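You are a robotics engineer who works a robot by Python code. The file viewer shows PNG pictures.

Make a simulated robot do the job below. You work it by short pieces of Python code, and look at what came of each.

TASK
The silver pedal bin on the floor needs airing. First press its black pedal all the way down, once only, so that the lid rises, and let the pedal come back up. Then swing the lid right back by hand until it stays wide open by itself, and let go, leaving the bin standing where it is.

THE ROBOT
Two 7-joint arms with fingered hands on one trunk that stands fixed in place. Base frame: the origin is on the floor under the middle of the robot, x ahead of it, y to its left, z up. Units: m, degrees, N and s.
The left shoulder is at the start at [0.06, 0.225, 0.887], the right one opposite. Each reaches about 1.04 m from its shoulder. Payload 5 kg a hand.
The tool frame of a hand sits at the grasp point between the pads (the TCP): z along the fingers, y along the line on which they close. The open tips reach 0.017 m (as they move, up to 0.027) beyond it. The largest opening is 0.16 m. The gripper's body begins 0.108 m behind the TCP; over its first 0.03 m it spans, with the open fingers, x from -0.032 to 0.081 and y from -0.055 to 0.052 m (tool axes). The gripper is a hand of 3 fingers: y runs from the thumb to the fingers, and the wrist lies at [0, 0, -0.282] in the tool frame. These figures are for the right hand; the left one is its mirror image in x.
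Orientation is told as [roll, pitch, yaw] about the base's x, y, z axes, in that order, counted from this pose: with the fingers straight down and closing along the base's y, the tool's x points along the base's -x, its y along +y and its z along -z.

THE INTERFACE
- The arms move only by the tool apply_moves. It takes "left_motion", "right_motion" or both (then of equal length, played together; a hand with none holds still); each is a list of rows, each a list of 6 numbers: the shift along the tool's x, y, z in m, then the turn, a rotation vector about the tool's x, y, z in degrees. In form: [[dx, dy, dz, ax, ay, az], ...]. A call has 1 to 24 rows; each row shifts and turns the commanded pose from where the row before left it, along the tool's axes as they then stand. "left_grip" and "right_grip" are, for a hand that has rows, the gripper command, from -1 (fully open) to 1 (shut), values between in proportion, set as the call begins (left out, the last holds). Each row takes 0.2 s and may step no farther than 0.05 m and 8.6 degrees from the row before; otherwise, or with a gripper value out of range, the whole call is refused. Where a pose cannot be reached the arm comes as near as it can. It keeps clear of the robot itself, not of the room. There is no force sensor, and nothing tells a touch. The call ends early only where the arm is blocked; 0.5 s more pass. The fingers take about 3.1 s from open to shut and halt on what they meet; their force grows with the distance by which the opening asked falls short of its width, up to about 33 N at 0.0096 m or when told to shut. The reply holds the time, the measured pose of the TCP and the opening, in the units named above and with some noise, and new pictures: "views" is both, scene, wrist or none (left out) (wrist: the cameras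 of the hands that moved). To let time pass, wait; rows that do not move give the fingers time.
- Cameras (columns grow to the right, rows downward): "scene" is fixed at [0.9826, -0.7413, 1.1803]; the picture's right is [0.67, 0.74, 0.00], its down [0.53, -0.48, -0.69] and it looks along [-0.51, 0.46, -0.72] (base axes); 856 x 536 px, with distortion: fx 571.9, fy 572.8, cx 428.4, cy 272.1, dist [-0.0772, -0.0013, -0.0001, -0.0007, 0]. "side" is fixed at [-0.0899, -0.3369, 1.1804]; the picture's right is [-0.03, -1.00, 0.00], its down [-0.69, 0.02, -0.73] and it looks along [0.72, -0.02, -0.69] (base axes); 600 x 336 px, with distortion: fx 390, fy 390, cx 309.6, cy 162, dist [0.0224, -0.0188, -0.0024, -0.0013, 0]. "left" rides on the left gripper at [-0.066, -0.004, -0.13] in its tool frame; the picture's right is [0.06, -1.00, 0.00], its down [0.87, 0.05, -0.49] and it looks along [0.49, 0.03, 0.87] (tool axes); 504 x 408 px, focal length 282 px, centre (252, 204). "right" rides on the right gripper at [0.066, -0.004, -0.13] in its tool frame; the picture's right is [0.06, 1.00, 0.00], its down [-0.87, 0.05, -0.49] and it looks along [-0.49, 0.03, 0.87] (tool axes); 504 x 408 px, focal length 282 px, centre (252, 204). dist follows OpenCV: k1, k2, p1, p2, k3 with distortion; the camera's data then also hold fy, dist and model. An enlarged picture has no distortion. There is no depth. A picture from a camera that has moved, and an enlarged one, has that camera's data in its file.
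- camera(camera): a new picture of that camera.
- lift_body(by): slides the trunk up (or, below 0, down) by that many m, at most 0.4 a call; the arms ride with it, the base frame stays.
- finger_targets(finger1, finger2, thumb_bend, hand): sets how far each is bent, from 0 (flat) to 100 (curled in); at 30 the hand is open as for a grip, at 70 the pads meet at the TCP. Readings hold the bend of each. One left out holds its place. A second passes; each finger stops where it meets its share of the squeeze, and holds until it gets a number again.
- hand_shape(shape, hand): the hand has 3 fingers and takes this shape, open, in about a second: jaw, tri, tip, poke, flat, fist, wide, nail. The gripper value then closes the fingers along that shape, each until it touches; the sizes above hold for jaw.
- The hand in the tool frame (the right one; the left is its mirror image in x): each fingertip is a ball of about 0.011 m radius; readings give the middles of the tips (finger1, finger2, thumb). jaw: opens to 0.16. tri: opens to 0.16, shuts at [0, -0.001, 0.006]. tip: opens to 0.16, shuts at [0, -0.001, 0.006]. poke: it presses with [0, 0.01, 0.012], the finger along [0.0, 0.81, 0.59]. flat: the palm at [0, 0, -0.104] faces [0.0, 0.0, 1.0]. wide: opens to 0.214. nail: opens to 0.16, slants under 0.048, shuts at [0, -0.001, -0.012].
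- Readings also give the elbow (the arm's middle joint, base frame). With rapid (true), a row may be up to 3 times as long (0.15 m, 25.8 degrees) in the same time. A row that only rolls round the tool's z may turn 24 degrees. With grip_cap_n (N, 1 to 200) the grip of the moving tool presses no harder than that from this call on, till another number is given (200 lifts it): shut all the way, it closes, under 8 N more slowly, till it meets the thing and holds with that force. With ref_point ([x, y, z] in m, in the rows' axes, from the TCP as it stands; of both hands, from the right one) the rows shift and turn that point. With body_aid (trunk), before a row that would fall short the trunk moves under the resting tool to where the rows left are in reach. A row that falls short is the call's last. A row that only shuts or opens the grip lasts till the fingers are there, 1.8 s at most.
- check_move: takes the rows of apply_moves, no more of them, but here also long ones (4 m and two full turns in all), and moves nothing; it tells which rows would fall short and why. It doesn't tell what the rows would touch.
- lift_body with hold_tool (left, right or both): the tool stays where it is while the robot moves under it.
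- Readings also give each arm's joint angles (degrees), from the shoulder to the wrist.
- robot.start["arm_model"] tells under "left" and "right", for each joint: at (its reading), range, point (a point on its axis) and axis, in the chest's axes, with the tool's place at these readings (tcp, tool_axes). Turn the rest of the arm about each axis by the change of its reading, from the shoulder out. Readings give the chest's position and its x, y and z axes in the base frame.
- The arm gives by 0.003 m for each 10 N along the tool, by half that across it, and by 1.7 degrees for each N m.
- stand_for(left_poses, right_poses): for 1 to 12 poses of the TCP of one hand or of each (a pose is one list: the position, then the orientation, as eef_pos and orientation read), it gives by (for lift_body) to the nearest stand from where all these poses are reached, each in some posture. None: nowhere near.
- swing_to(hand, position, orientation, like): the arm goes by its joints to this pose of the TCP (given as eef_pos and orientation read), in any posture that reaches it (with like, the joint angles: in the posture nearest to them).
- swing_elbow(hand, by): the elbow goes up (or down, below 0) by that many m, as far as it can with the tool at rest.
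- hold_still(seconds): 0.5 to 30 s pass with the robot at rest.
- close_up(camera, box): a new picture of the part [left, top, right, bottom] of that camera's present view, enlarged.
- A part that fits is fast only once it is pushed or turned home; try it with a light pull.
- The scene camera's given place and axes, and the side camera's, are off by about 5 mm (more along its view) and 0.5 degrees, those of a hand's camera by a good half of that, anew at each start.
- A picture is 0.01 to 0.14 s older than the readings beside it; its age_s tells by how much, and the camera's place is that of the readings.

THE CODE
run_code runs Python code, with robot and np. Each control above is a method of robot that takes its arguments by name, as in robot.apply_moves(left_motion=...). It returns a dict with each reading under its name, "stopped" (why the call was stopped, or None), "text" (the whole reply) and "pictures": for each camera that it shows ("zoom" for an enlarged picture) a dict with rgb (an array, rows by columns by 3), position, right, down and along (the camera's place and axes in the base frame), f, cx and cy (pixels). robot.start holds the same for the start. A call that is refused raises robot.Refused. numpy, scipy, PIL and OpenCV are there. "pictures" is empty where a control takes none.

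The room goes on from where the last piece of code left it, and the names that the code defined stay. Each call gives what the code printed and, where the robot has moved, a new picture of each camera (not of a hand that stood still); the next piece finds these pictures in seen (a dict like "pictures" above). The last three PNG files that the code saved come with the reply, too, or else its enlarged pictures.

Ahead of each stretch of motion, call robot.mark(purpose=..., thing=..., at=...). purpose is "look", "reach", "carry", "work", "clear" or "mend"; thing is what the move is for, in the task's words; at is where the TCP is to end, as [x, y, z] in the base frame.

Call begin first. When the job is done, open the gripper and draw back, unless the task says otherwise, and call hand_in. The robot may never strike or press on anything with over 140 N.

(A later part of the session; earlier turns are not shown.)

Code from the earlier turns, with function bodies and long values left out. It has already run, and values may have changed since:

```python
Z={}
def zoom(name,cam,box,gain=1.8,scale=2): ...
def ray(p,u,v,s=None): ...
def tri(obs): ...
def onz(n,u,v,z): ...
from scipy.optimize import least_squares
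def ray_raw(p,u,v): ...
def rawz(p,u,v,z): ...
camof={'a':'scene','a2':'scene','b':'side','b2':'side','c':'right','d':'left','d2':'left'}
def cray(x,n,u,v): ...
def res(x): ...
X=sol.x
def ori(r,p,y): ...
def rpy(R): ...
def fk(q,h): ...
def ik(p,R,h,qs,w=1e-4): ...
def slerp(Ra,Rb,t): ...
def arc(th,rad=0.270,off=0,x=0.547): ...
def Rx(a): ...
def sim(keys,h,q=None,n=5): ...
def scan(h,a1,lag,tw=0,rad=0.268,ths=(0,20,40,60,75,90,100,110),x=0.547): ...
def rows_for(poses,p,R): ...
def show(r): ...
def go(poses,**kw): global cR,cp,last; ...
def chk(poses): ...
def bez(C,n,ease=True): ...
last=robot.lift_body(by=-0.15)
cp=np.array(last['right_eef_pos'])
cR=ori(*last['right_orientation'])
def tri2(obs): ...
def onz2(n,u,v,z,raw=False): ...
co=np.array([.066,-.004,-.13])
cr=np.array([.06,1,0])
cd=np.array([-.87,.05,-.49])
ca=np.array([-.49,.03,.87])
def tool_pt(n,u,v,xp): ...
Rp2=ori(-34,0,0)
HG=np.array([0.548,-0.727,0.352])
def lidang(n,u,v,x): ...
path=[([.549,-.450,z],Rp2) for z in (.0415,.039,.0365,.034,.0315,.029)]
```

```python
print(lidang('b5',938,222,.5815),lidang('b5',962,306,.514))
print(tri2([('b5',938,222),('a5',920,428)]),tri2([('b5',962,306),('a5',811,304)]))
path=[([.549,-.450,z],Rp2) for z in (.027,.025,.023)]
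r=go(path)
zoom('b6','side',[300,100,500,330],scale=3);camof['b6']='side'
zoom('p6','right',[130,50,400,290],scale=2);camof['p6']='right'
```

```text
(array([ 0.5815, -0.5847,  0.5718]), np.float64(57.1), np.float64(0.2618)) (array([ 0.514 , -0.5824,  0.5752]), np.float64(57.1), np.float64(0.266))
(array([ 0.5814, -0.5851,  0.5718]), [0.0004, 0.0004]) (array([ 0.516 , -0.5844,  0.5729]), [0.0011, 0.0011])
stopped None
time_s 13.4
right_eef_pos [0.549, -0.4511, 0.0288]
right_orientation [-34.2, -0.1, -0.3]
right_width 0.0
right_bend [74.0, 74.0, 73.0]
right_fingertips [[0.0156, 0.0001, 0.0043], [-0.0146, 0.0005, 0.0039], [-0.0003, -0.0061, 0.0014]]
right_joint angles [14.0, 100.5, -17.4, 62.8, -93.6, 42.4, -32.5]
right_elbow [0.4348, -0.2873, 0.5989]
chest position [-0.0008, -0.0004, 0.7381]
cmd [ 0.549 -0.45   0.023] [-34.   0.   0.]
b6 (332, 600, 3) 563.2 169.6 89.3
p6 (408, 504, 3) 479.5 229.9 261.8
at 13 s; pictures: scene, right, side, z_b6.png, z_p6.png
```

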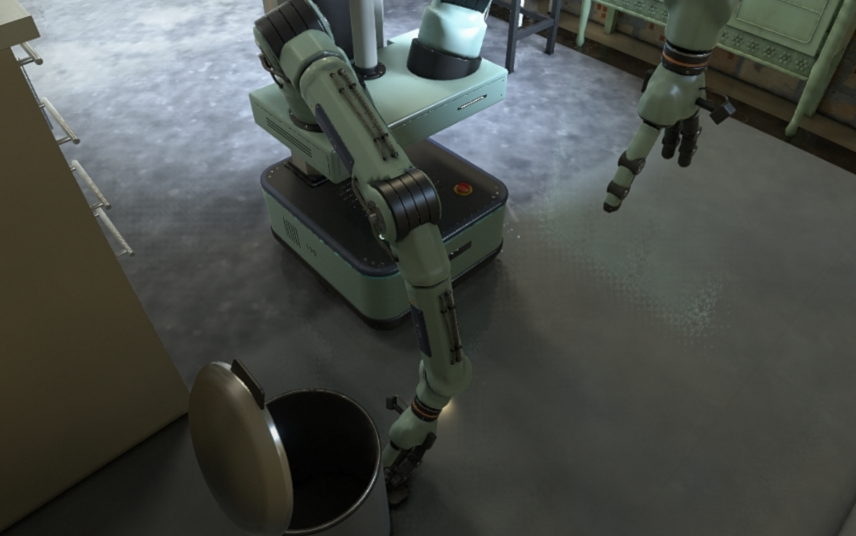

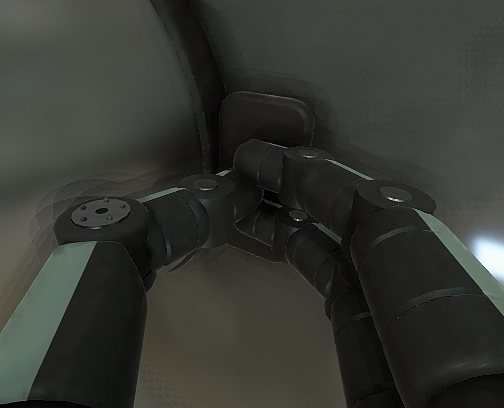

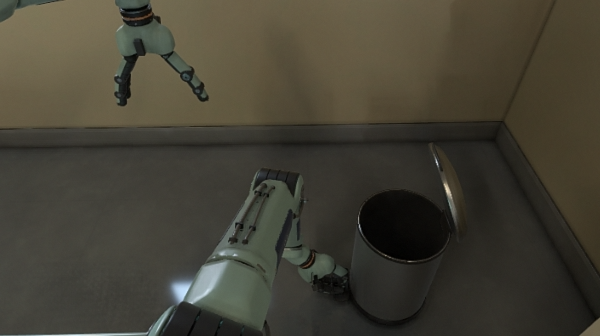

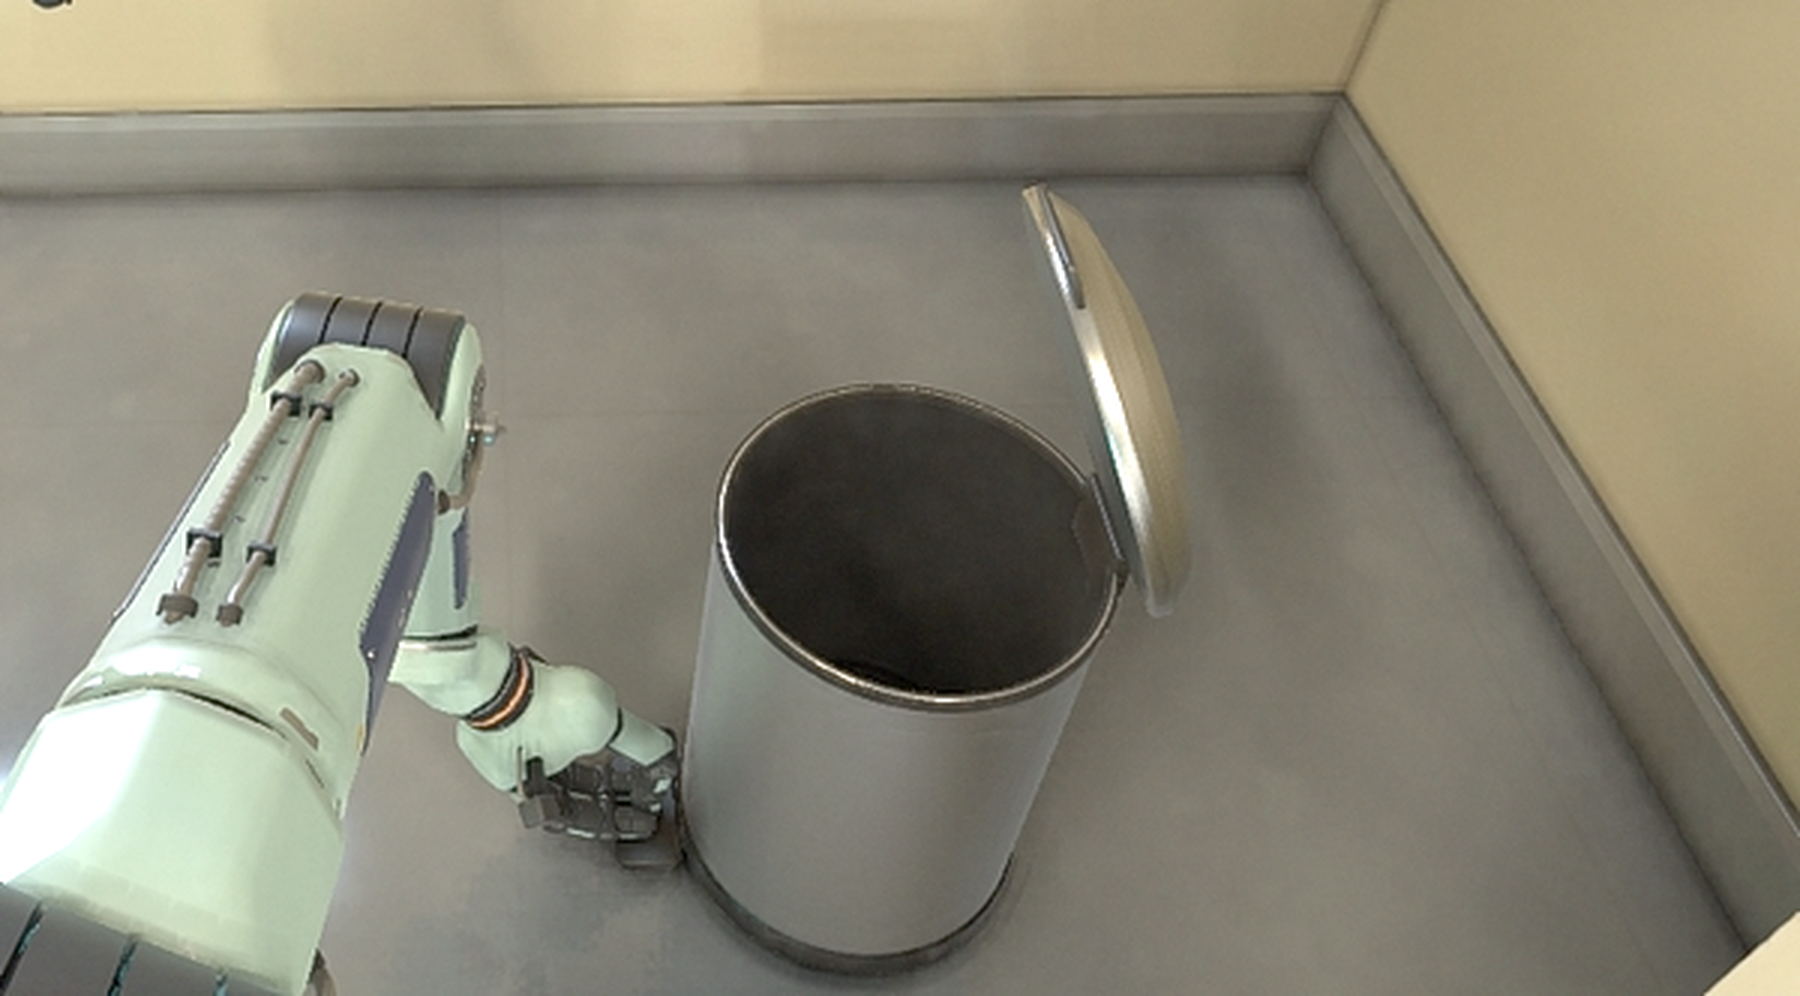

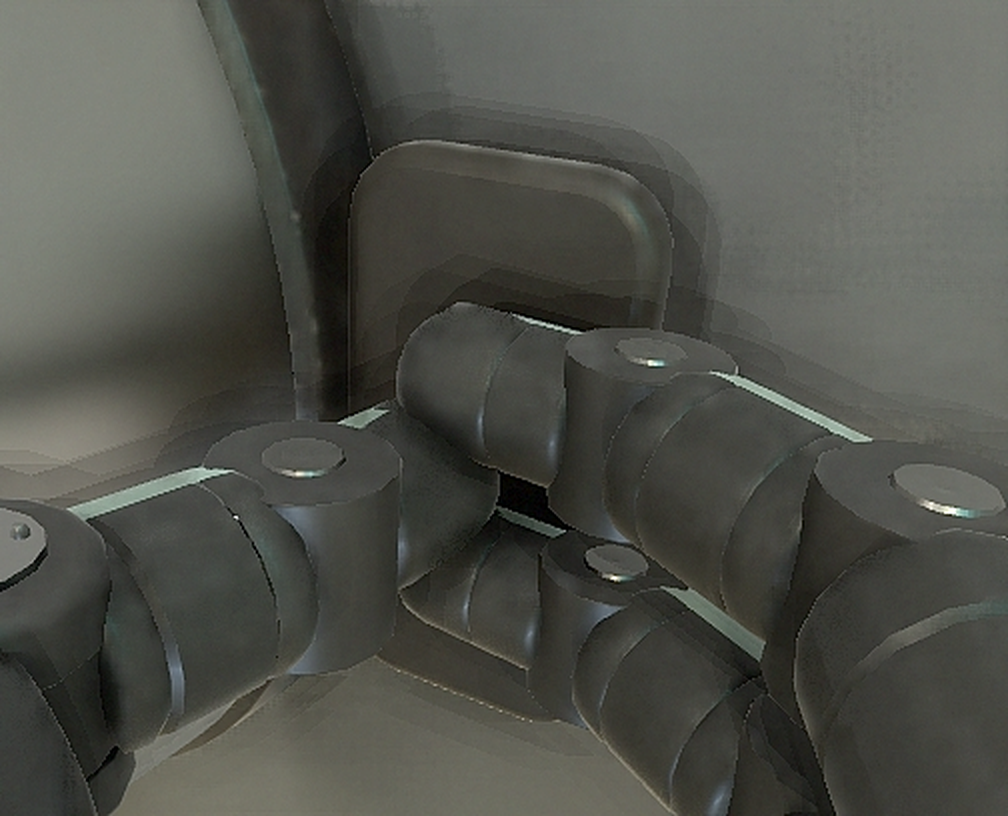

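```python
print(lidang('b6',1043,186,.5815),lidang('b6',1074,270,.514))
path=[([.549,-.450,z],Rp2) for z in (.021,.019)]
r=go(path)
zoom('b7','side',[300,100,500,330],scale=3);camof['b7']='side'
zoom('p7','right',[130,50,400,290],scale=2);camof['p7']='right'
```

```text
(array([ 0.5815, -0.6363,  0.5967]), np.float64(69.7), np.float64(0.261)) (array([ 0.514 , -0.6342,  0.5997]), np.float64(69.5), np.float64(0.2645))
stopped None
time_s 14.2
right_eef_pos [0.549, -0.4483, 0.0278]
right_orientation [-34.3, -0.1, -0.3]
right_width 0.0
right_bend [74.0, 74.0, 73.0]
right_fingertips [[0.0154, -0.002, 0.0034], [-0.0153, 0.0007, 0.0038], [-0.0003, -0.0061, 0.0014]]
right_joint angles [14.0, 100.8, -17.4, 62.5, -93.5, 42.6, -32.7]
right_elbow [0.4353, -0.2849, 0.5964]
chest position [-0.001, -0.0003, 0.7382]
cmd [ 0.549 -0.45   0.019] [-34.   0.   0.]
b7 (332, 600, 3) 563.2 169.6 89.3
p7 (408, 504, 3) 479.5 229.9 261.8
at 14 s; pictures: scene, side, z_b7.png, z_p7.png
```

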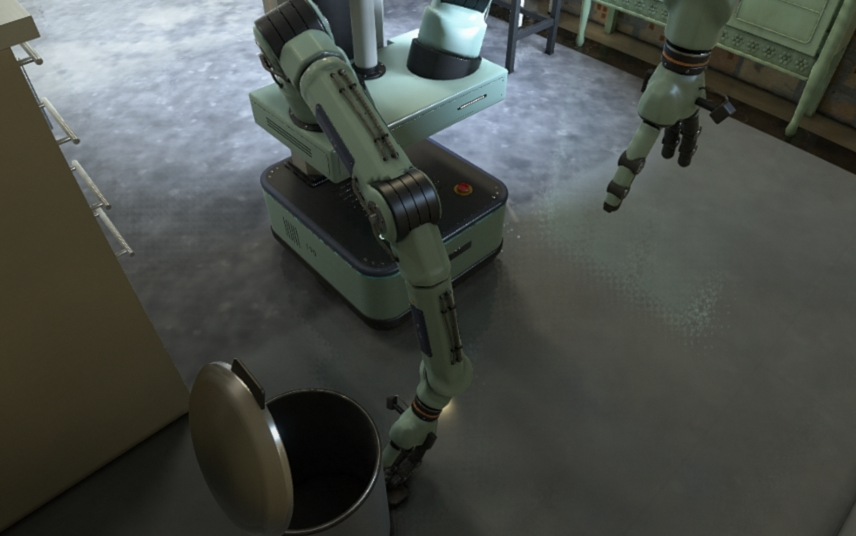

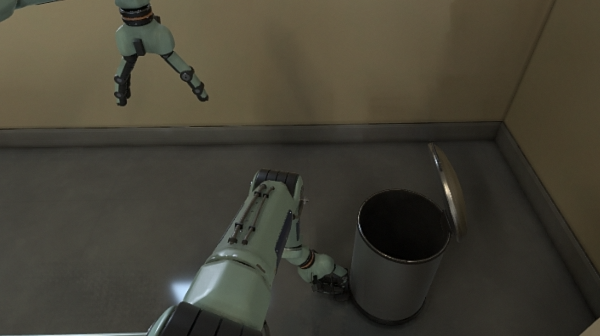

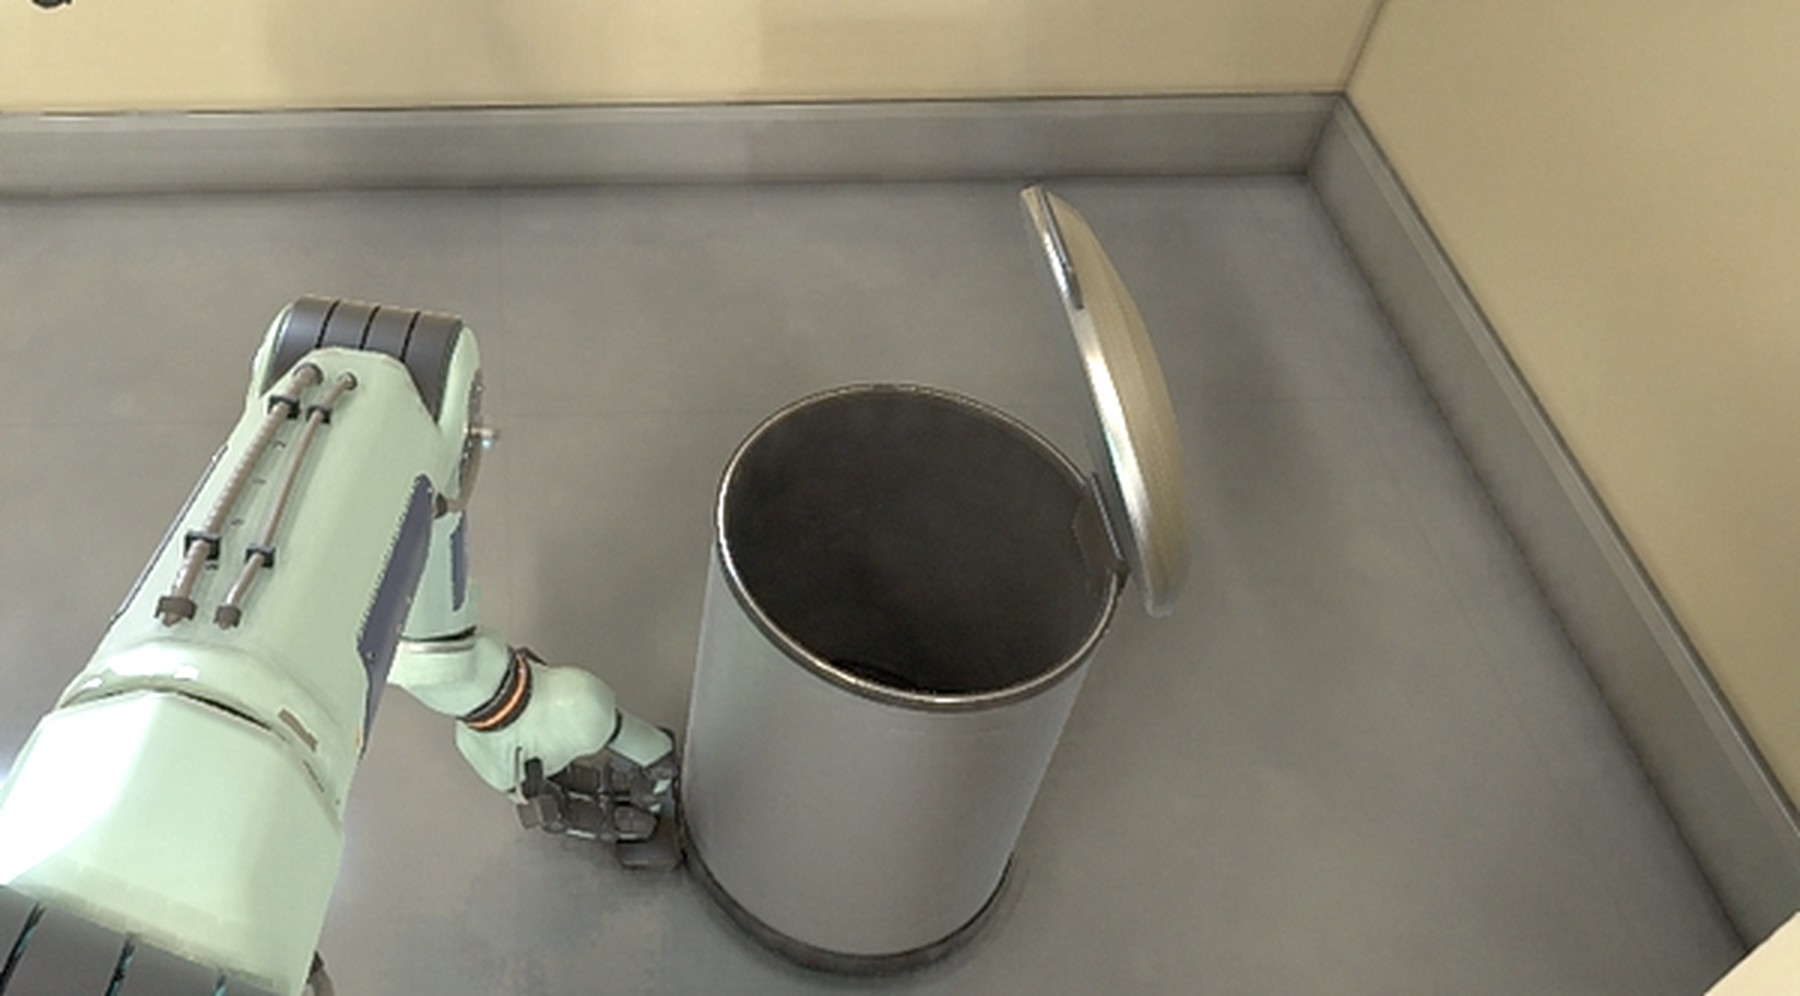

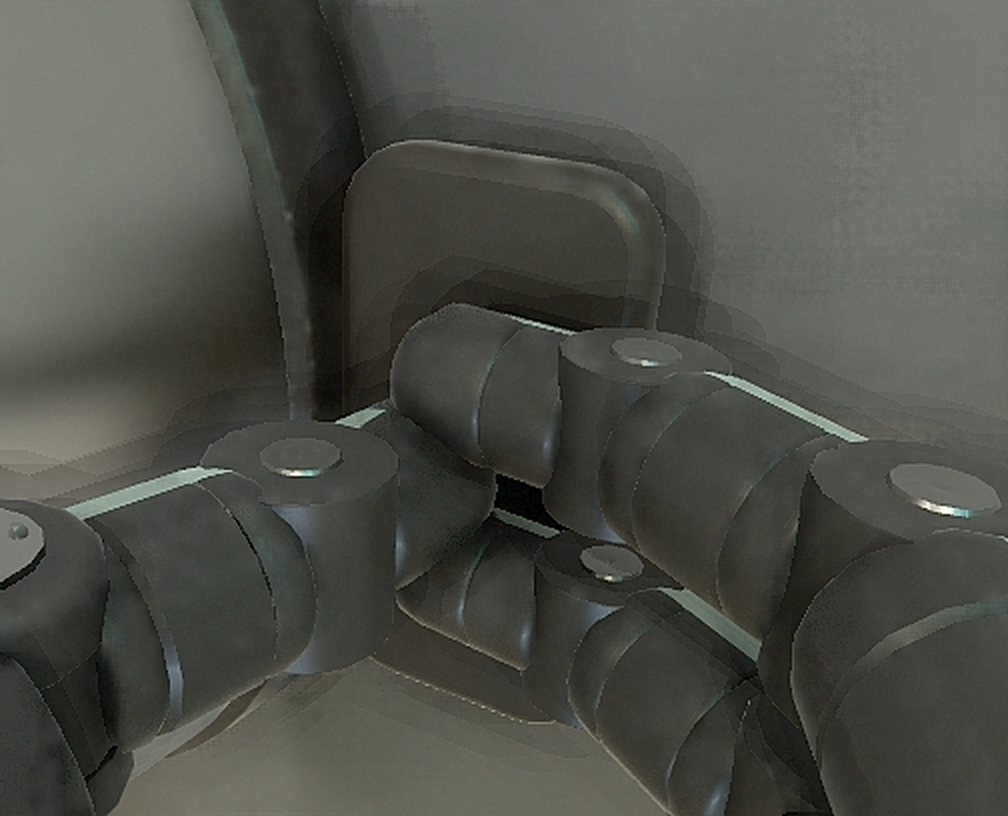

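```python
zoom('a7','scene',[170,330,390,536],scale=1);camof['a7']='scene'
robot.mark(purpose='clear',thing='black pedal',at=[0.549,-0.445,0.075])
path=[([.549,-.450,z],Rp2) for z in (.024,.029,.034,.039,.044,.049,.054,.060)]+[([.549,-.446,.072],Rp2)]
r=go(path)
zoom('b8','side',[300,100,500,330],scale=2);camof['b8']='side'
Rg=ori(-90,0,0)
P,u=bez([cp,[.549,-.38,.17],[.548,-.36,.35],[.548,-.425,.353]],14)
path=[(p,slerp(cR,Rg,min(1,a/0.92))) for p,a in zip(P,u)]
print(P.round(3));chk(path)
```

```text
a7 (537, 856, 3) 1428.2 809.7 -144.7
stopped None
time_s 16.4
right_eef_pos [0.5485, -0.4461, 0.073]
right_orientation [-33.9, -0.1, -0.2]
right_width 0.0
right_bend [73.0, 73.0, 73.0]
right_fingertips [[0.0147, 0.0008, 0.0039], [-0.0149, 0.0008, 0.004], [-0.0003, -0.0061, 0.0014]]
right_joint angles [11.1, 93.2, -17.4, 73.6, -96.5, 41.6, -27.7]
right_elbow [0.4501, -0.2876, 0.6482]
chest position [-0.0005, 0.0002, 0.7355]
cmd [ 0.549 -0.446  0.072] [-34.   0.   0.]
b8 (332, 600, 3) 563.2 169.6 89.3
[[ 0.549 -0.44   0.082]
 [ 0.549 -0.43   0.099]
 [ 0.549 -0.419  0.122]
 [ 0.549 -0.41   0.145]
 [ 0.549 -0.402  0.169]
 [ 0.549 -0.395  0.194]
 [ 0.549 -0.39   0.219]
 [ 0.549 -0.387  0.244]
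 [ 0.548 -0.385  0.269]
 [ 0.548 -0.386  0.294]
 [ 0.548 -0.391  0.319]
 [ 0.548 -0.402  0.341]
 [ 0.548 -0.416  0.351]
 [ 0.548 -0.425  0.353]]
max step 0.02527200139244305 4.948745139625313
every row is in reach
right fingertips at the last pose, as now bent (base frame): [[0.532, -0.429, 0.353], [0.562, -0.429, 0.353], [0.547, -0.427, 0.36]]
at 16 s; pictures: scene, right, side, z_a7.png, z_b8.png
```

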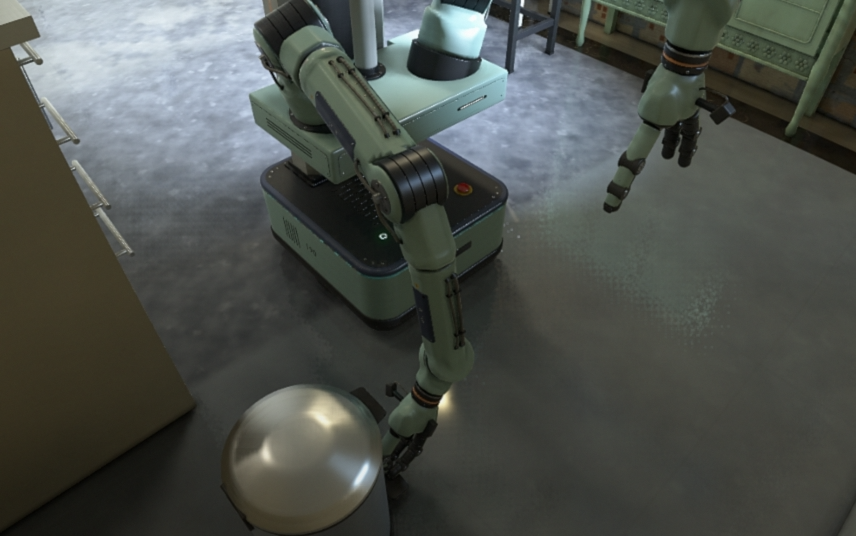

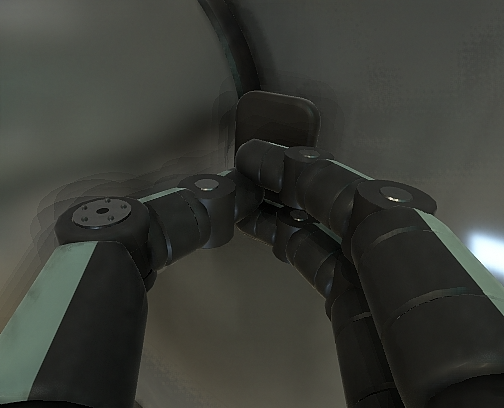

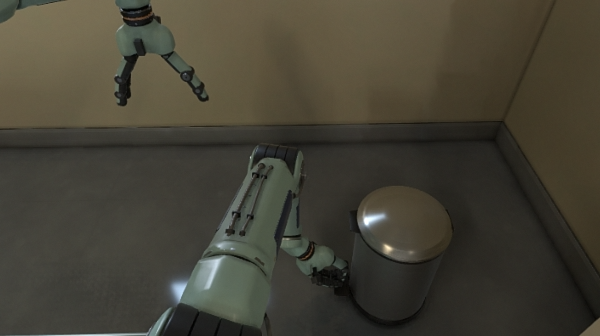

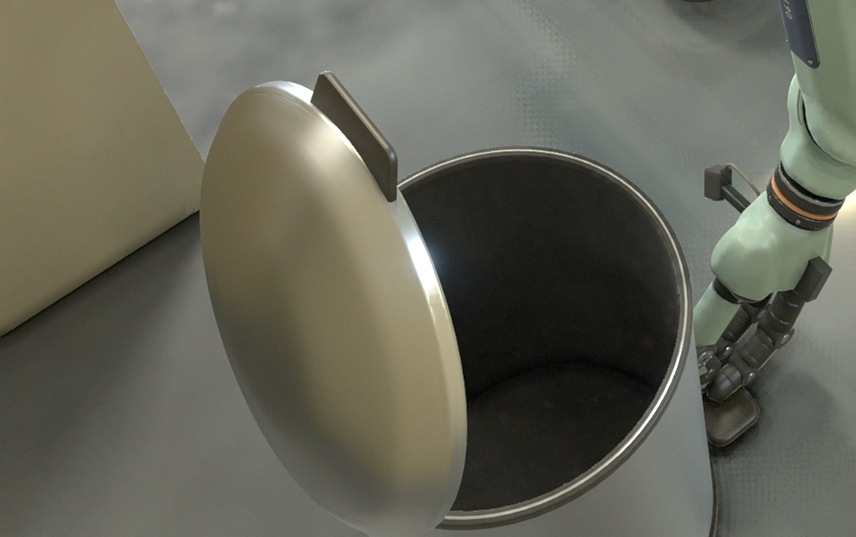

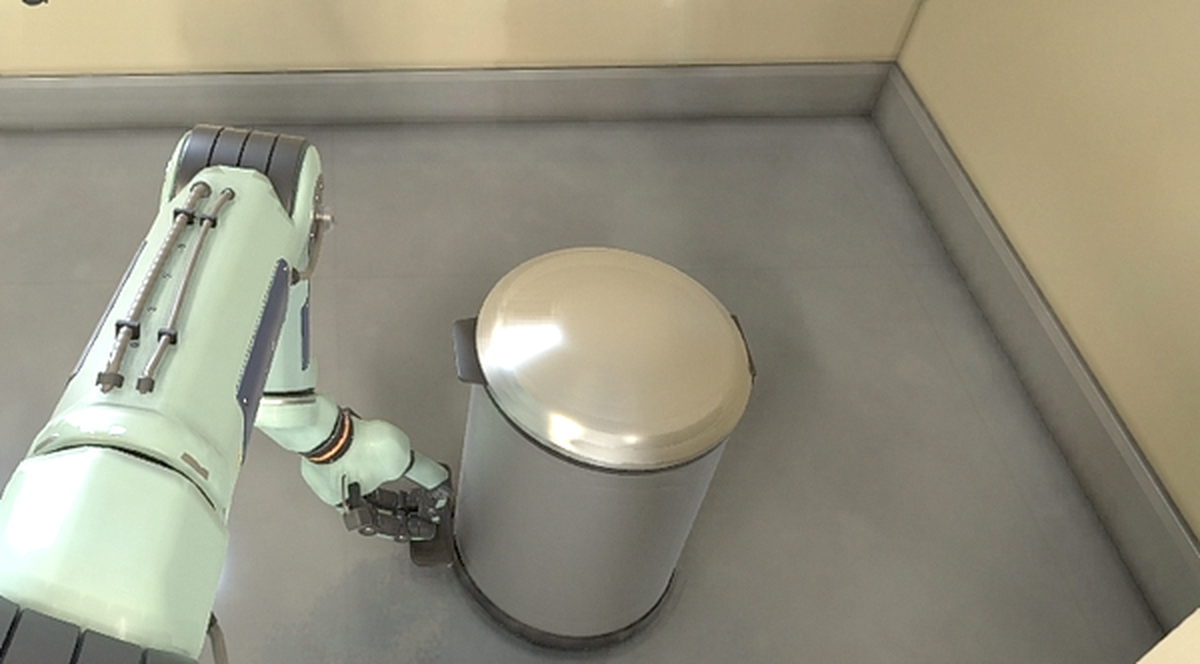

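```python
robot.mark(purpose='reach',thing='lid',at=[0.548,-0.467,0.354])
P,u=bez([cp,[.549,-.35,.13],[.548,-.36,.35],[.548,-.428,.353]],13)
path=[(p,slerp(cR,Rg,min(1,a/0.92))) for p,a in zip(P,u)]
print(P.round(3)[:3])
r=go(path,right_grip=0.68)
zoom('g1','right',[100,60,400,330],scale=2);camof['g1']='right'
zoom('a9','scene',[300,330,470,460],scale=1);camof['a9']='scene'
zoom('b9','side',[310,185,410,255],scale=2);camof['b9']='side'
```

```text
[[ 0.549 -0.435  0.079]
 [ 0.549 -0.419  0.095]
 [ 0.549 -0.403  0.119]]
stopped None
time_s 19.4
right_eef_pos [0.5462, -0.4282, 0.3548]
right_orientation [-89.7, 0.0, 0.0]
right_width 0.0251
right_bend [64.0, 64.0, 64.0]
right_fingertips [[0.0148, 0.023, 0.0069], [-0.0149, 0.0236, 0.0057], [0.0002, -0.0249, 0.0042]]
right_joint angles [-21.0, 99.5, -36.5, 81.7, -90.7, 90.6, -39.9]
right_elbow [0.4333, -0.081, 0.689]
chest position [0.0019, -0.0004, 0.7375]
cmd [ 0.548 -0.428  0.353] [-90.   0.   0.]
g1 (408, 504, 3) 426.2 255.0 217.6
a9 (537, 856, 3) 2323.9 606.4 -235.3
b9 (332, 600, 3) 1847.8 61.0 -109.0
at 19 s; pictures: scene, right, side, z_g1.png, z_a9.png, z_b9.png
```

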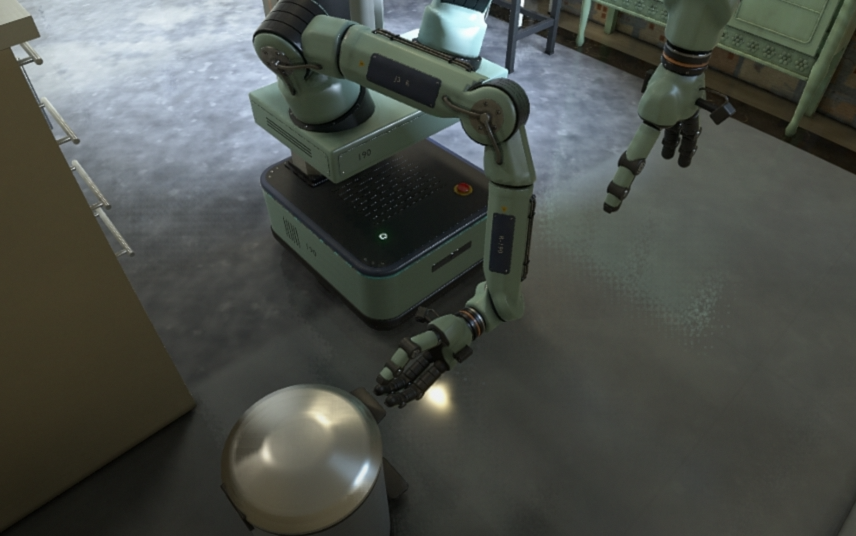

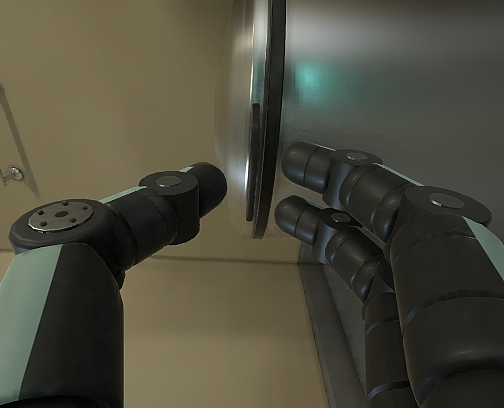

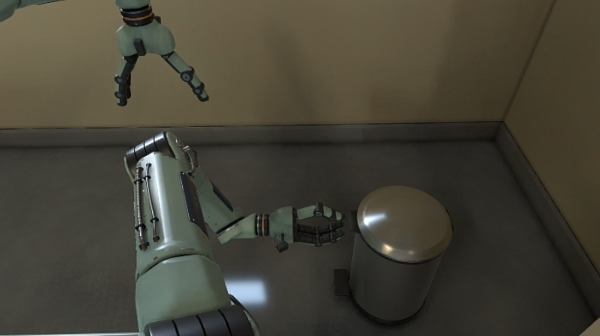

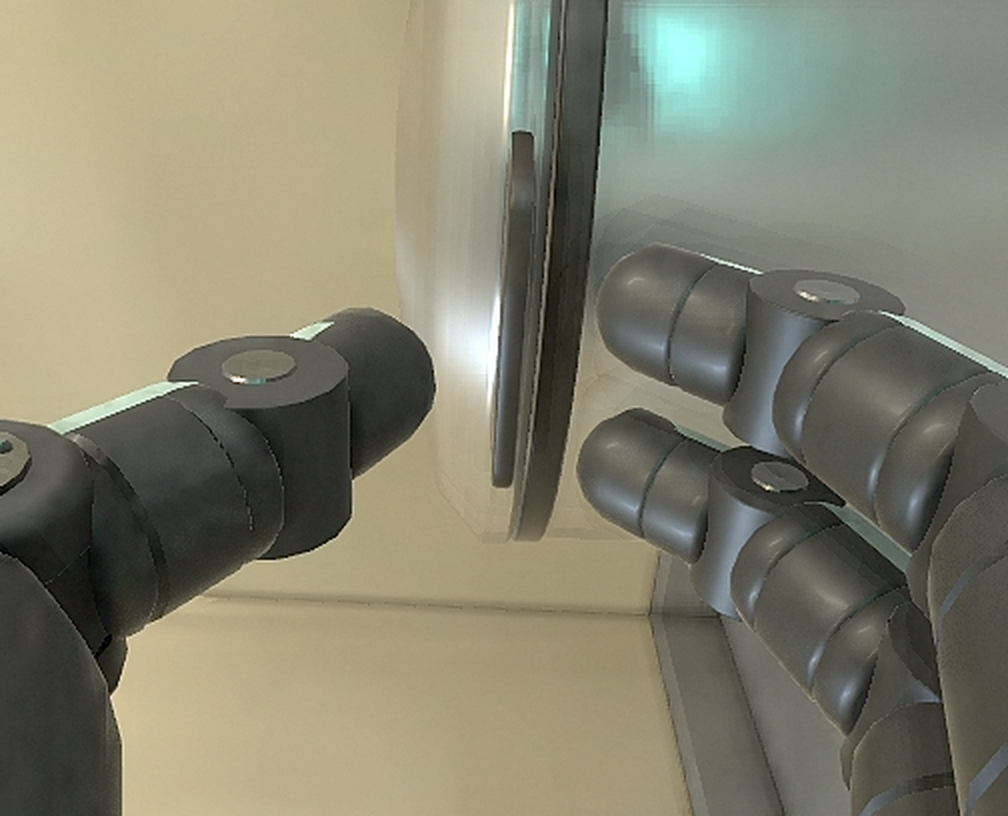

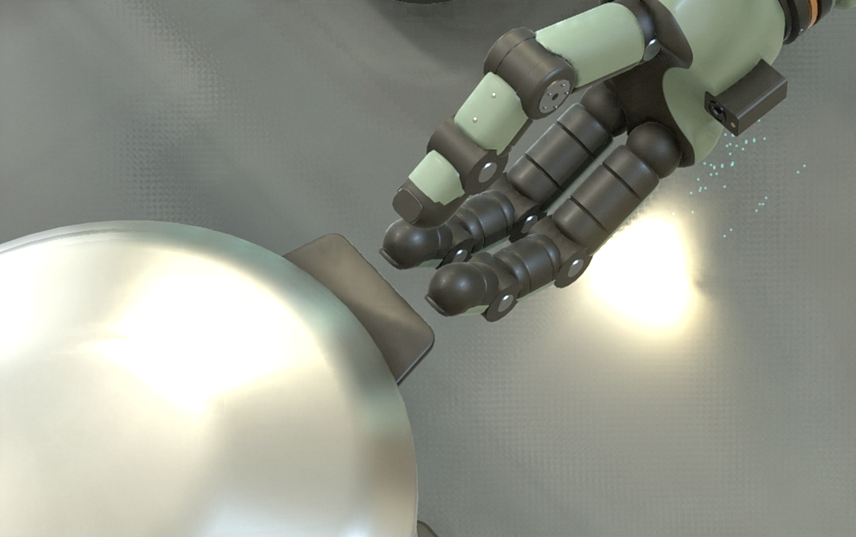

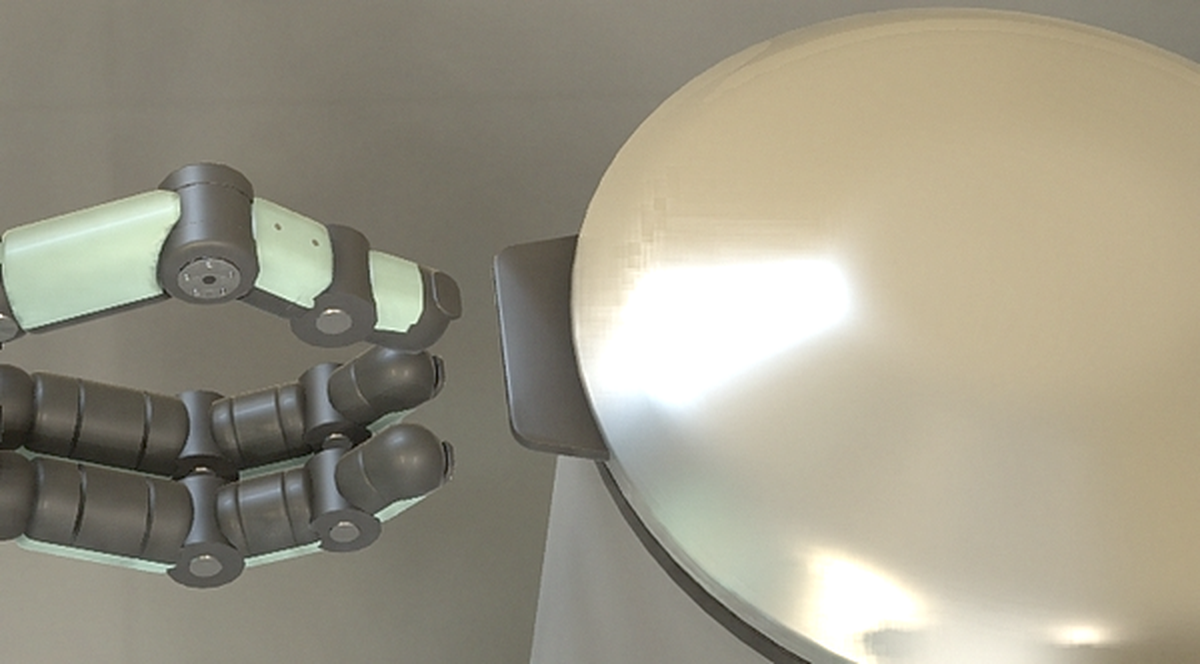

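```python
pm=np.array(last['right_eef_pos']);Rm=ori(*last['right_orientation'])
print('tips',[(pm+Rm@np.array(t)).round(4) for t in last['right_fingertips']])
print('f1',tri2([('a9',408,243),('b9',408,460)]),'f2',tri2([('a9',453,290),('b9',400,382)]))
tF=tri2([('a9',438,339),('b9',493,250)]);tN=tri2([('a9',339,230),('b9',513,444)]);print(tF,tN)
o,d=ray(Z['g1'],502,487);print('tab far end',(o+d*(-.462-o[1])/d[1]).round(4))
o,d=ray(Z['g1'],522,132);print('tab near root',(o+d*(-.484-o[1])/d[1]).round(4))
for uv in [(505,300),(530,300),(545,300),(585,300)]:
    o,d=ray(Z['g1'],*uv);print(uv,(o+d*(-.46-o[1])/d[1]).round(4),(o+d*(-.48-o[1])/d[1]).round(4))
t70=[tri2([('a7',398,154),('b7',1041,186)]),tri2([('a7',326,68),('b7',1072,270)])];print(t70)
T=np.array([[(tF[0][1]+tN[0][1])/2,(tF[0][2]+tN[0][2])/2],[-.4716,.4307],[-.5847,.5723],[(t70[0][0][1]+t70[1][0][1])/2,(t70[0][0][2]+t70[1][0][2])/2]])
s=least_squares(lambda c:np.r_[np.hypot(*(T-c[:2]).T)-c[2],0.15*(c[0]+.727),0.15*(c[1]-.35)],[-.727,.35,.266]);print(s.x,s.fun.round(4))
print(np.degrees(np.arctan2(T[:,1]-s.x[1],T[:,0]-s.x[0])))
```

```text
tips [array([ 0.5314, -0.435 ,  0.3318]), array([ 0.5611, -0.4338,  0.3312]), array([ 0.546 , -0.4325,  0.3797])]
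f1 (array([ 0.5281, -0.4337,  0.3264]), [0.0003, 0.0003]) f2 (array([ 0.5573, -0.4336,  0.3239]), [0.0, 0.0])
(array([ 0.5837, -0.4614,  0.3502]), [0.0004, 0.0004]) (array([ 0.5161, -0.4599,  0.3499]), [0.0002, 0.0002])
tab far end [ 0.5857 -0.462   0.3545]
tab near root [ 0.5121 -0.484   0.3546]
(505, 300) [ 0.5402 -0.46    0.3565] [ 0.5476 -0.48    0.3561]
(530, 300) [ 0.5399 -0.46    0.3515] [ 0.5473 -0.48    0.3505]
(545, 300) [ 0.5397 -0.46    0.3486] [ 0.5471 -0.48    0.3471]
(585, 300) [ 0.5392 -0.46    0.3406] [ 0.5465 -0.48    0.3382]
[(array([ 0.5814, -0.634 ,  0.597 ]), [0.0011, 0.0011]), (array([ 0.5155, -0.6337,  0.5983]), [0.0002, 0.0002])]
[-0.72330221  0.34949902  0.26332617] [-0.0007  0.0011 -0.0009  0.0005  0.0006 -0.0001]
[ 0.1201923  17.88008179 58.1146794  70.17703717]
at 19 s; pictures: none, as the robot has not moved
```

```python
HG=np.array([0.549,-0.725,0.353])
def sm(x): x=np.clip(x,0,1);return x*x*(3-2*x)
def cage(th):
    f=sm((th-10)/85)
    lag=7*f+max(0,th-95)*0.5;yaw=21*f
    R=Rx(th-lag)@ori(-90,0,yaw)
    rho=0.2575-0.002*sm(th/10)-0.003*f
    ball=arc(th,rho,-0.0125,x=0.551)
    return ball-R@np.array([0,.0235,.0063]),R
full=[([.549,-.445,.355],Rg),([.550,-.457,.356],Rg),([.551,-.461,.358],Rg)]+[cage(t) for t in np.linspace(0,112,21)]
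chk(full)
q=np.array(last['right_joint angles'])
for t in range(0,115,8):
    p,R=cage(t);q,e=ik(p,R,.738,q);print(t,p.round(3),rpy(R).round(0),q.round(0),round(e,4),fk(q,.738)[2][3].round(2))
```

```text
max step 0.02581399438432687 5.6000000000000005
every row is in reach
right fingertips at the last pose, as now bent (base frame): [[0.536, -0.808, 0.587], [0.564, -0.81, 0.598], [0.55, -0.857, 0.588]]
0 [ 0.551 -0.461  0.364] [-90.   0.   0.] [-19.  98. -38.  83. -92.  88. -39.] 0.0 [ 0.44 -0.1   0.69]
8 [ 0.551 -0.467  0.4  ] [-82.   0.   0.] [-20.  87. -36.  93. -94.  80. -35.] 0.0 [ 0.45 -0.11  0.77]
16 [ 0.551 -0.476  0.436] [-74.  -0.   0.] [-20.  75. -35. 102. -96.  73. -34.] 0.0 [ 0.44 -0.14  0.84]
24 [ 0.551 -0.49   0.469] [-67.  -1.   1.] [-20.  65. -35. 108. -98.  66. -34.] 0.0 [ 0.42 -0.17  0.91]
32 [ 0.551 -0.509  0.501] [-59.  -2.   3.] [ -19.   54.  -36.  113. -100.   59.  -35.] 0.0 [ 0.39 -0.21  0.97]
40 [ 0.55  -0.531  0.529] [-52.  -4.   5.] [ -17.   44.  -36.  116. -101.   52.  -39.] 0.0 [ 0.36 -0.26  1.01]
48 [ 0.55  -0.558  0.555] [-45.  -6.   6.] [-13.  35. -36. 116. -99.  44. -45.] 0.0 [ 0.31 -0.3   1.04]
56 [ 0.55  -0.587  0.576] [-39.  -9.   7.] [ -7.  27. -35. 114. -91.  36. -55.] 0.0 [ 0.27 -0.34  1.06]
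64 [ 0.549 -0.62   0.593] [-32. -13.   8.] [  3.  22. -29. 110. -76.  30. -74.] 0.0 [ 0.24 -0.38  1.07]
72 [ 0.549 -0.654  0.605] [-25. -16.   7.] [  20.   19.  -16.  104.  -55.   29. -100.] 0.0 [ 0.21 -0.41  1.06]
80 [ 0.549 -0.69   0.612] [-17. -18.   6.] [  38.   20.   -2.   95.  -35.   34. -126.] 0.0 [ 0.2  -0.45  1.04]
88 [ 0.549 -0.726  0.614] [ -9. -20.   3.] [  49.   24.    6.   83.  -23.   45. -145.] 0.0 [ 0.19 -0.48  1.02]
96 [ 0.549 -0.762  0.612] [ -2. -21.   1.] [  55.   31.   10.   68.  -20.   61. -157.] 0.0 [ 0.2  -0.52  0.98]
104 [ 0.549 -0.798  0.606] [  3. -21.  -1.] [  57.   39.   10.   52.  -21.   74. -164.] 0.0 [ 0.22 -0.54  0.93]
112 [ 0.549 -0.832  0.595] [  7. -21.  -2.] [  63.   55.   38.   23.  -54.   98. -170.] 0.0001 [ 0.24 -0.57  0.83]
at 19 s; pictures: scene, side
```

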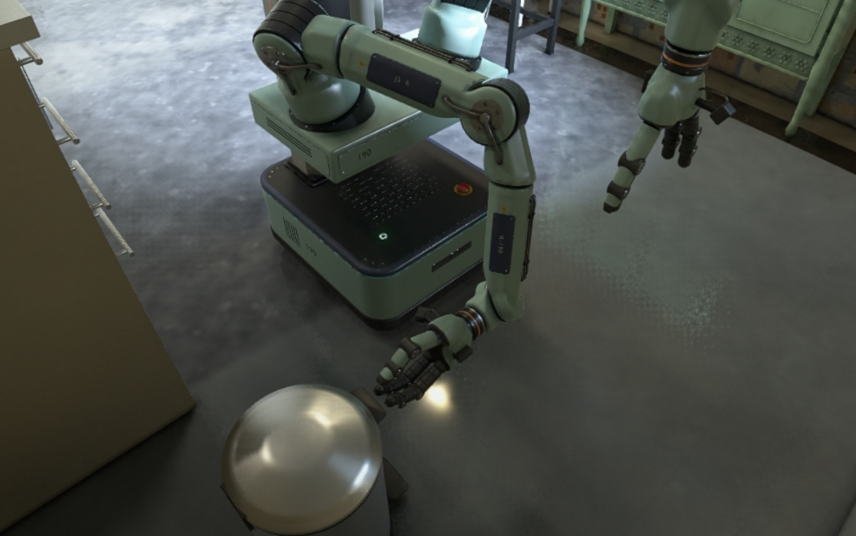

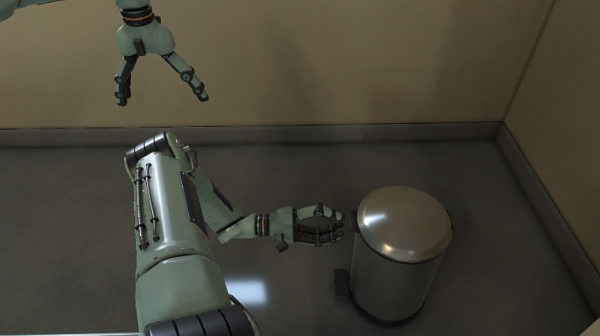

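```python
path=[([.549,-.441,.3535],Rg),([.550,-.453,.354],Rg),([.551,-.460,.355],Rg),([.551,-.461,.358],Rg)]
r=go(path)
zoom('g2','right',[150,80,370,280],scale=2);camof['g2']='right'
zoom('b10','side',[310,185,410,255],scale=2);camof['b10']='side'
```

```text
stopped None
time_s 20.6
right_eef_pos [0.5502, -0.4609, 0.3582]
right_orientation [-89.5, 0.1, 0.0]
right_width 0.0251
right_bend [64.0, 64.0, 64.0]
right_fingertips [[0.0148, 0.023, 0.0069], [-0.0149, 0.0236, 0.0057], [0.0002, -0.0249, 0.0042]]
right_joint angles [-18.0, 98.2, -37.6, 82.4, -93.2, 88.6, -38.2]
right_elbow [0.4432, -0.0991, 0.6902]
chest position [-0.0006, -0.0013, 0.7384]
cmd [ 0.551 -0.461  0.358] [-90.   0.   0.]
g2 (408, 504, 3) 575.4 235.7 253.0
b10 (332, 600, 3) 1847.8 61.0 -109.0
at 21 s; pictures: scene, right, side, z_g2.png, z_b10.png
```

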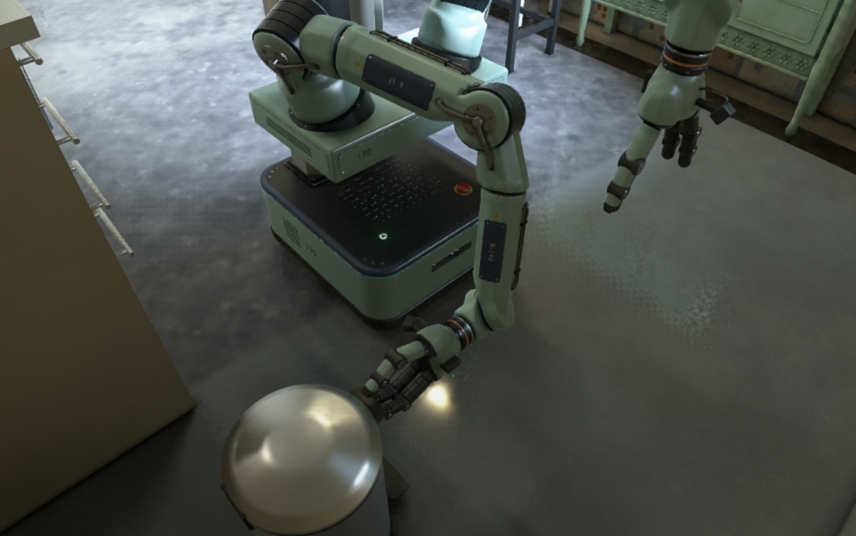

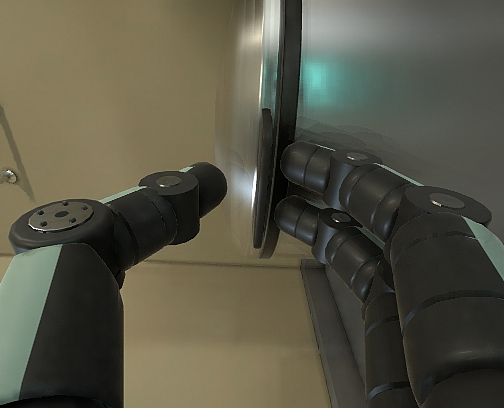

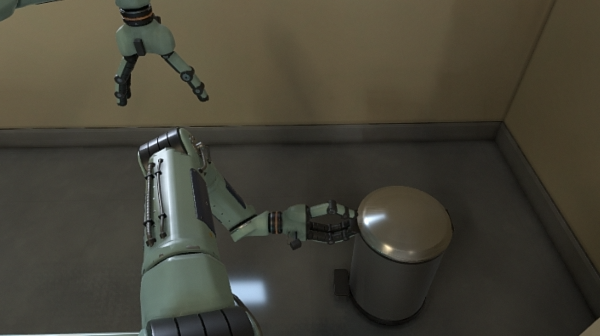

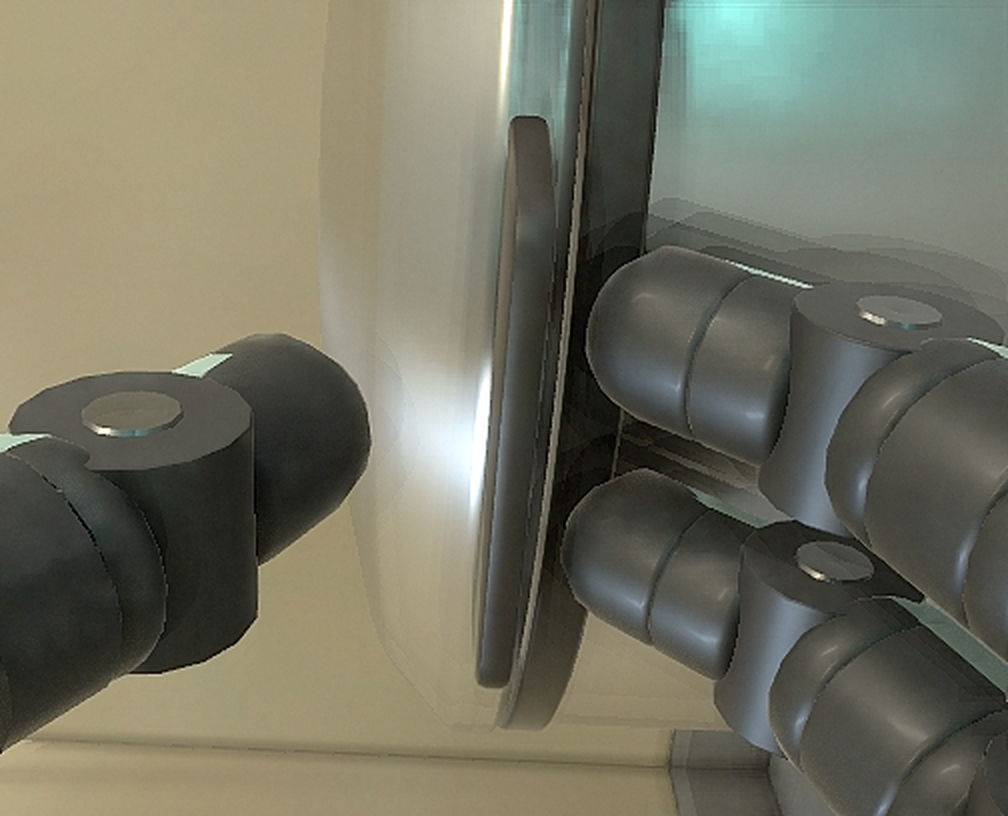

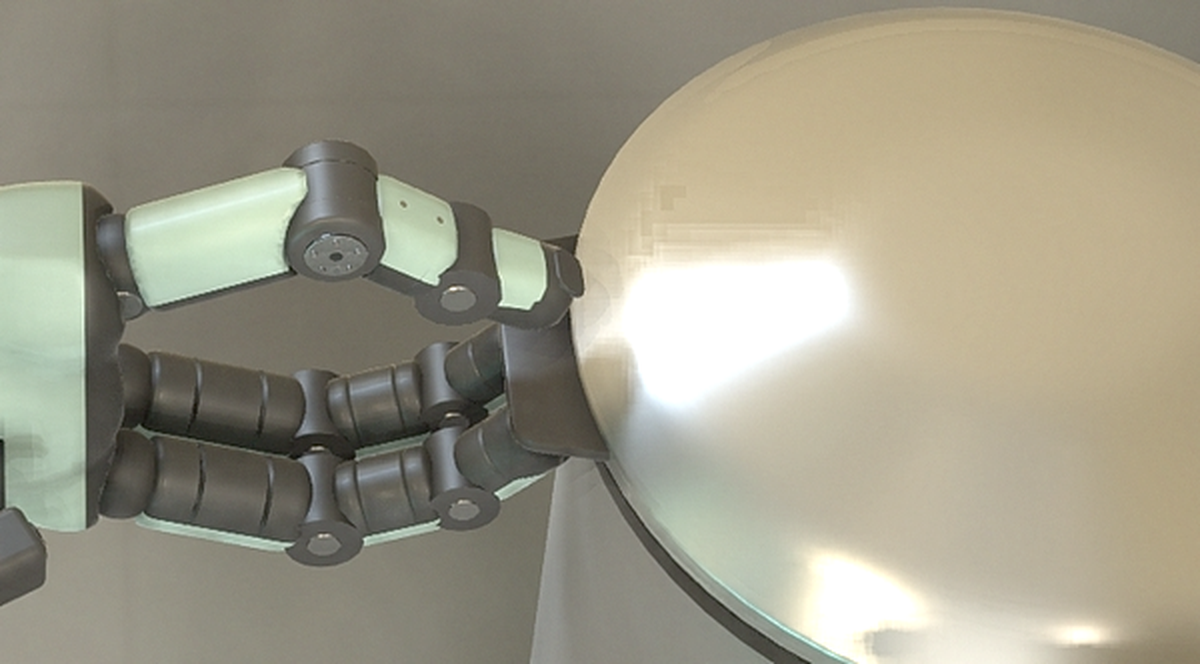

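```python
robot.mark(purpose='work',thing='lid',at=[float(v) for v in cage(104)[0]])
path=[cage(t) for t in (0,1.5,4,7.5,12,17,22,27,32,37,42,46.5,50)]
r=go(path)
zoom('g3','right',[150,80,370,280],scale=2);camof['g3']='right'
zoom('a11','scene',[170,280,400,480],scale=1);camof['a11']='scene'
```

```text
stopped None
time_s 23.9
right_eef_pos [0.5515, -0.5647, 0.5629]
right_orientation [-43.6, -7.1, 6.6]
right_width 0.0248
right_bend [64.0, 64.0, 64.0]
right_fingertips [[0.0148, 0.023, 0.0069], [-0.0149, 0.0236, 0.0057], [0.0002, -0.0249, 0.0042]]
right_joint angles [-11.7, 32.2, -35.7, 116.0, -97.6, 42.6, -47.3]
right_elbow [0.2991, -0.3112, 1.0507]
chest position [-0.0004, -0.0004, 0.7373]
cmd [ 0.55   -0.565   0.5603] [-43.6  -7.    6.6]
g3 (408, 504, 3) 575.4 235.7 253.0
a11 (537, 856, 3) 1493.8 811.7 -20.6
at 24 s; pictures: scene, right, side, z_g3.png, z_a11.png
```

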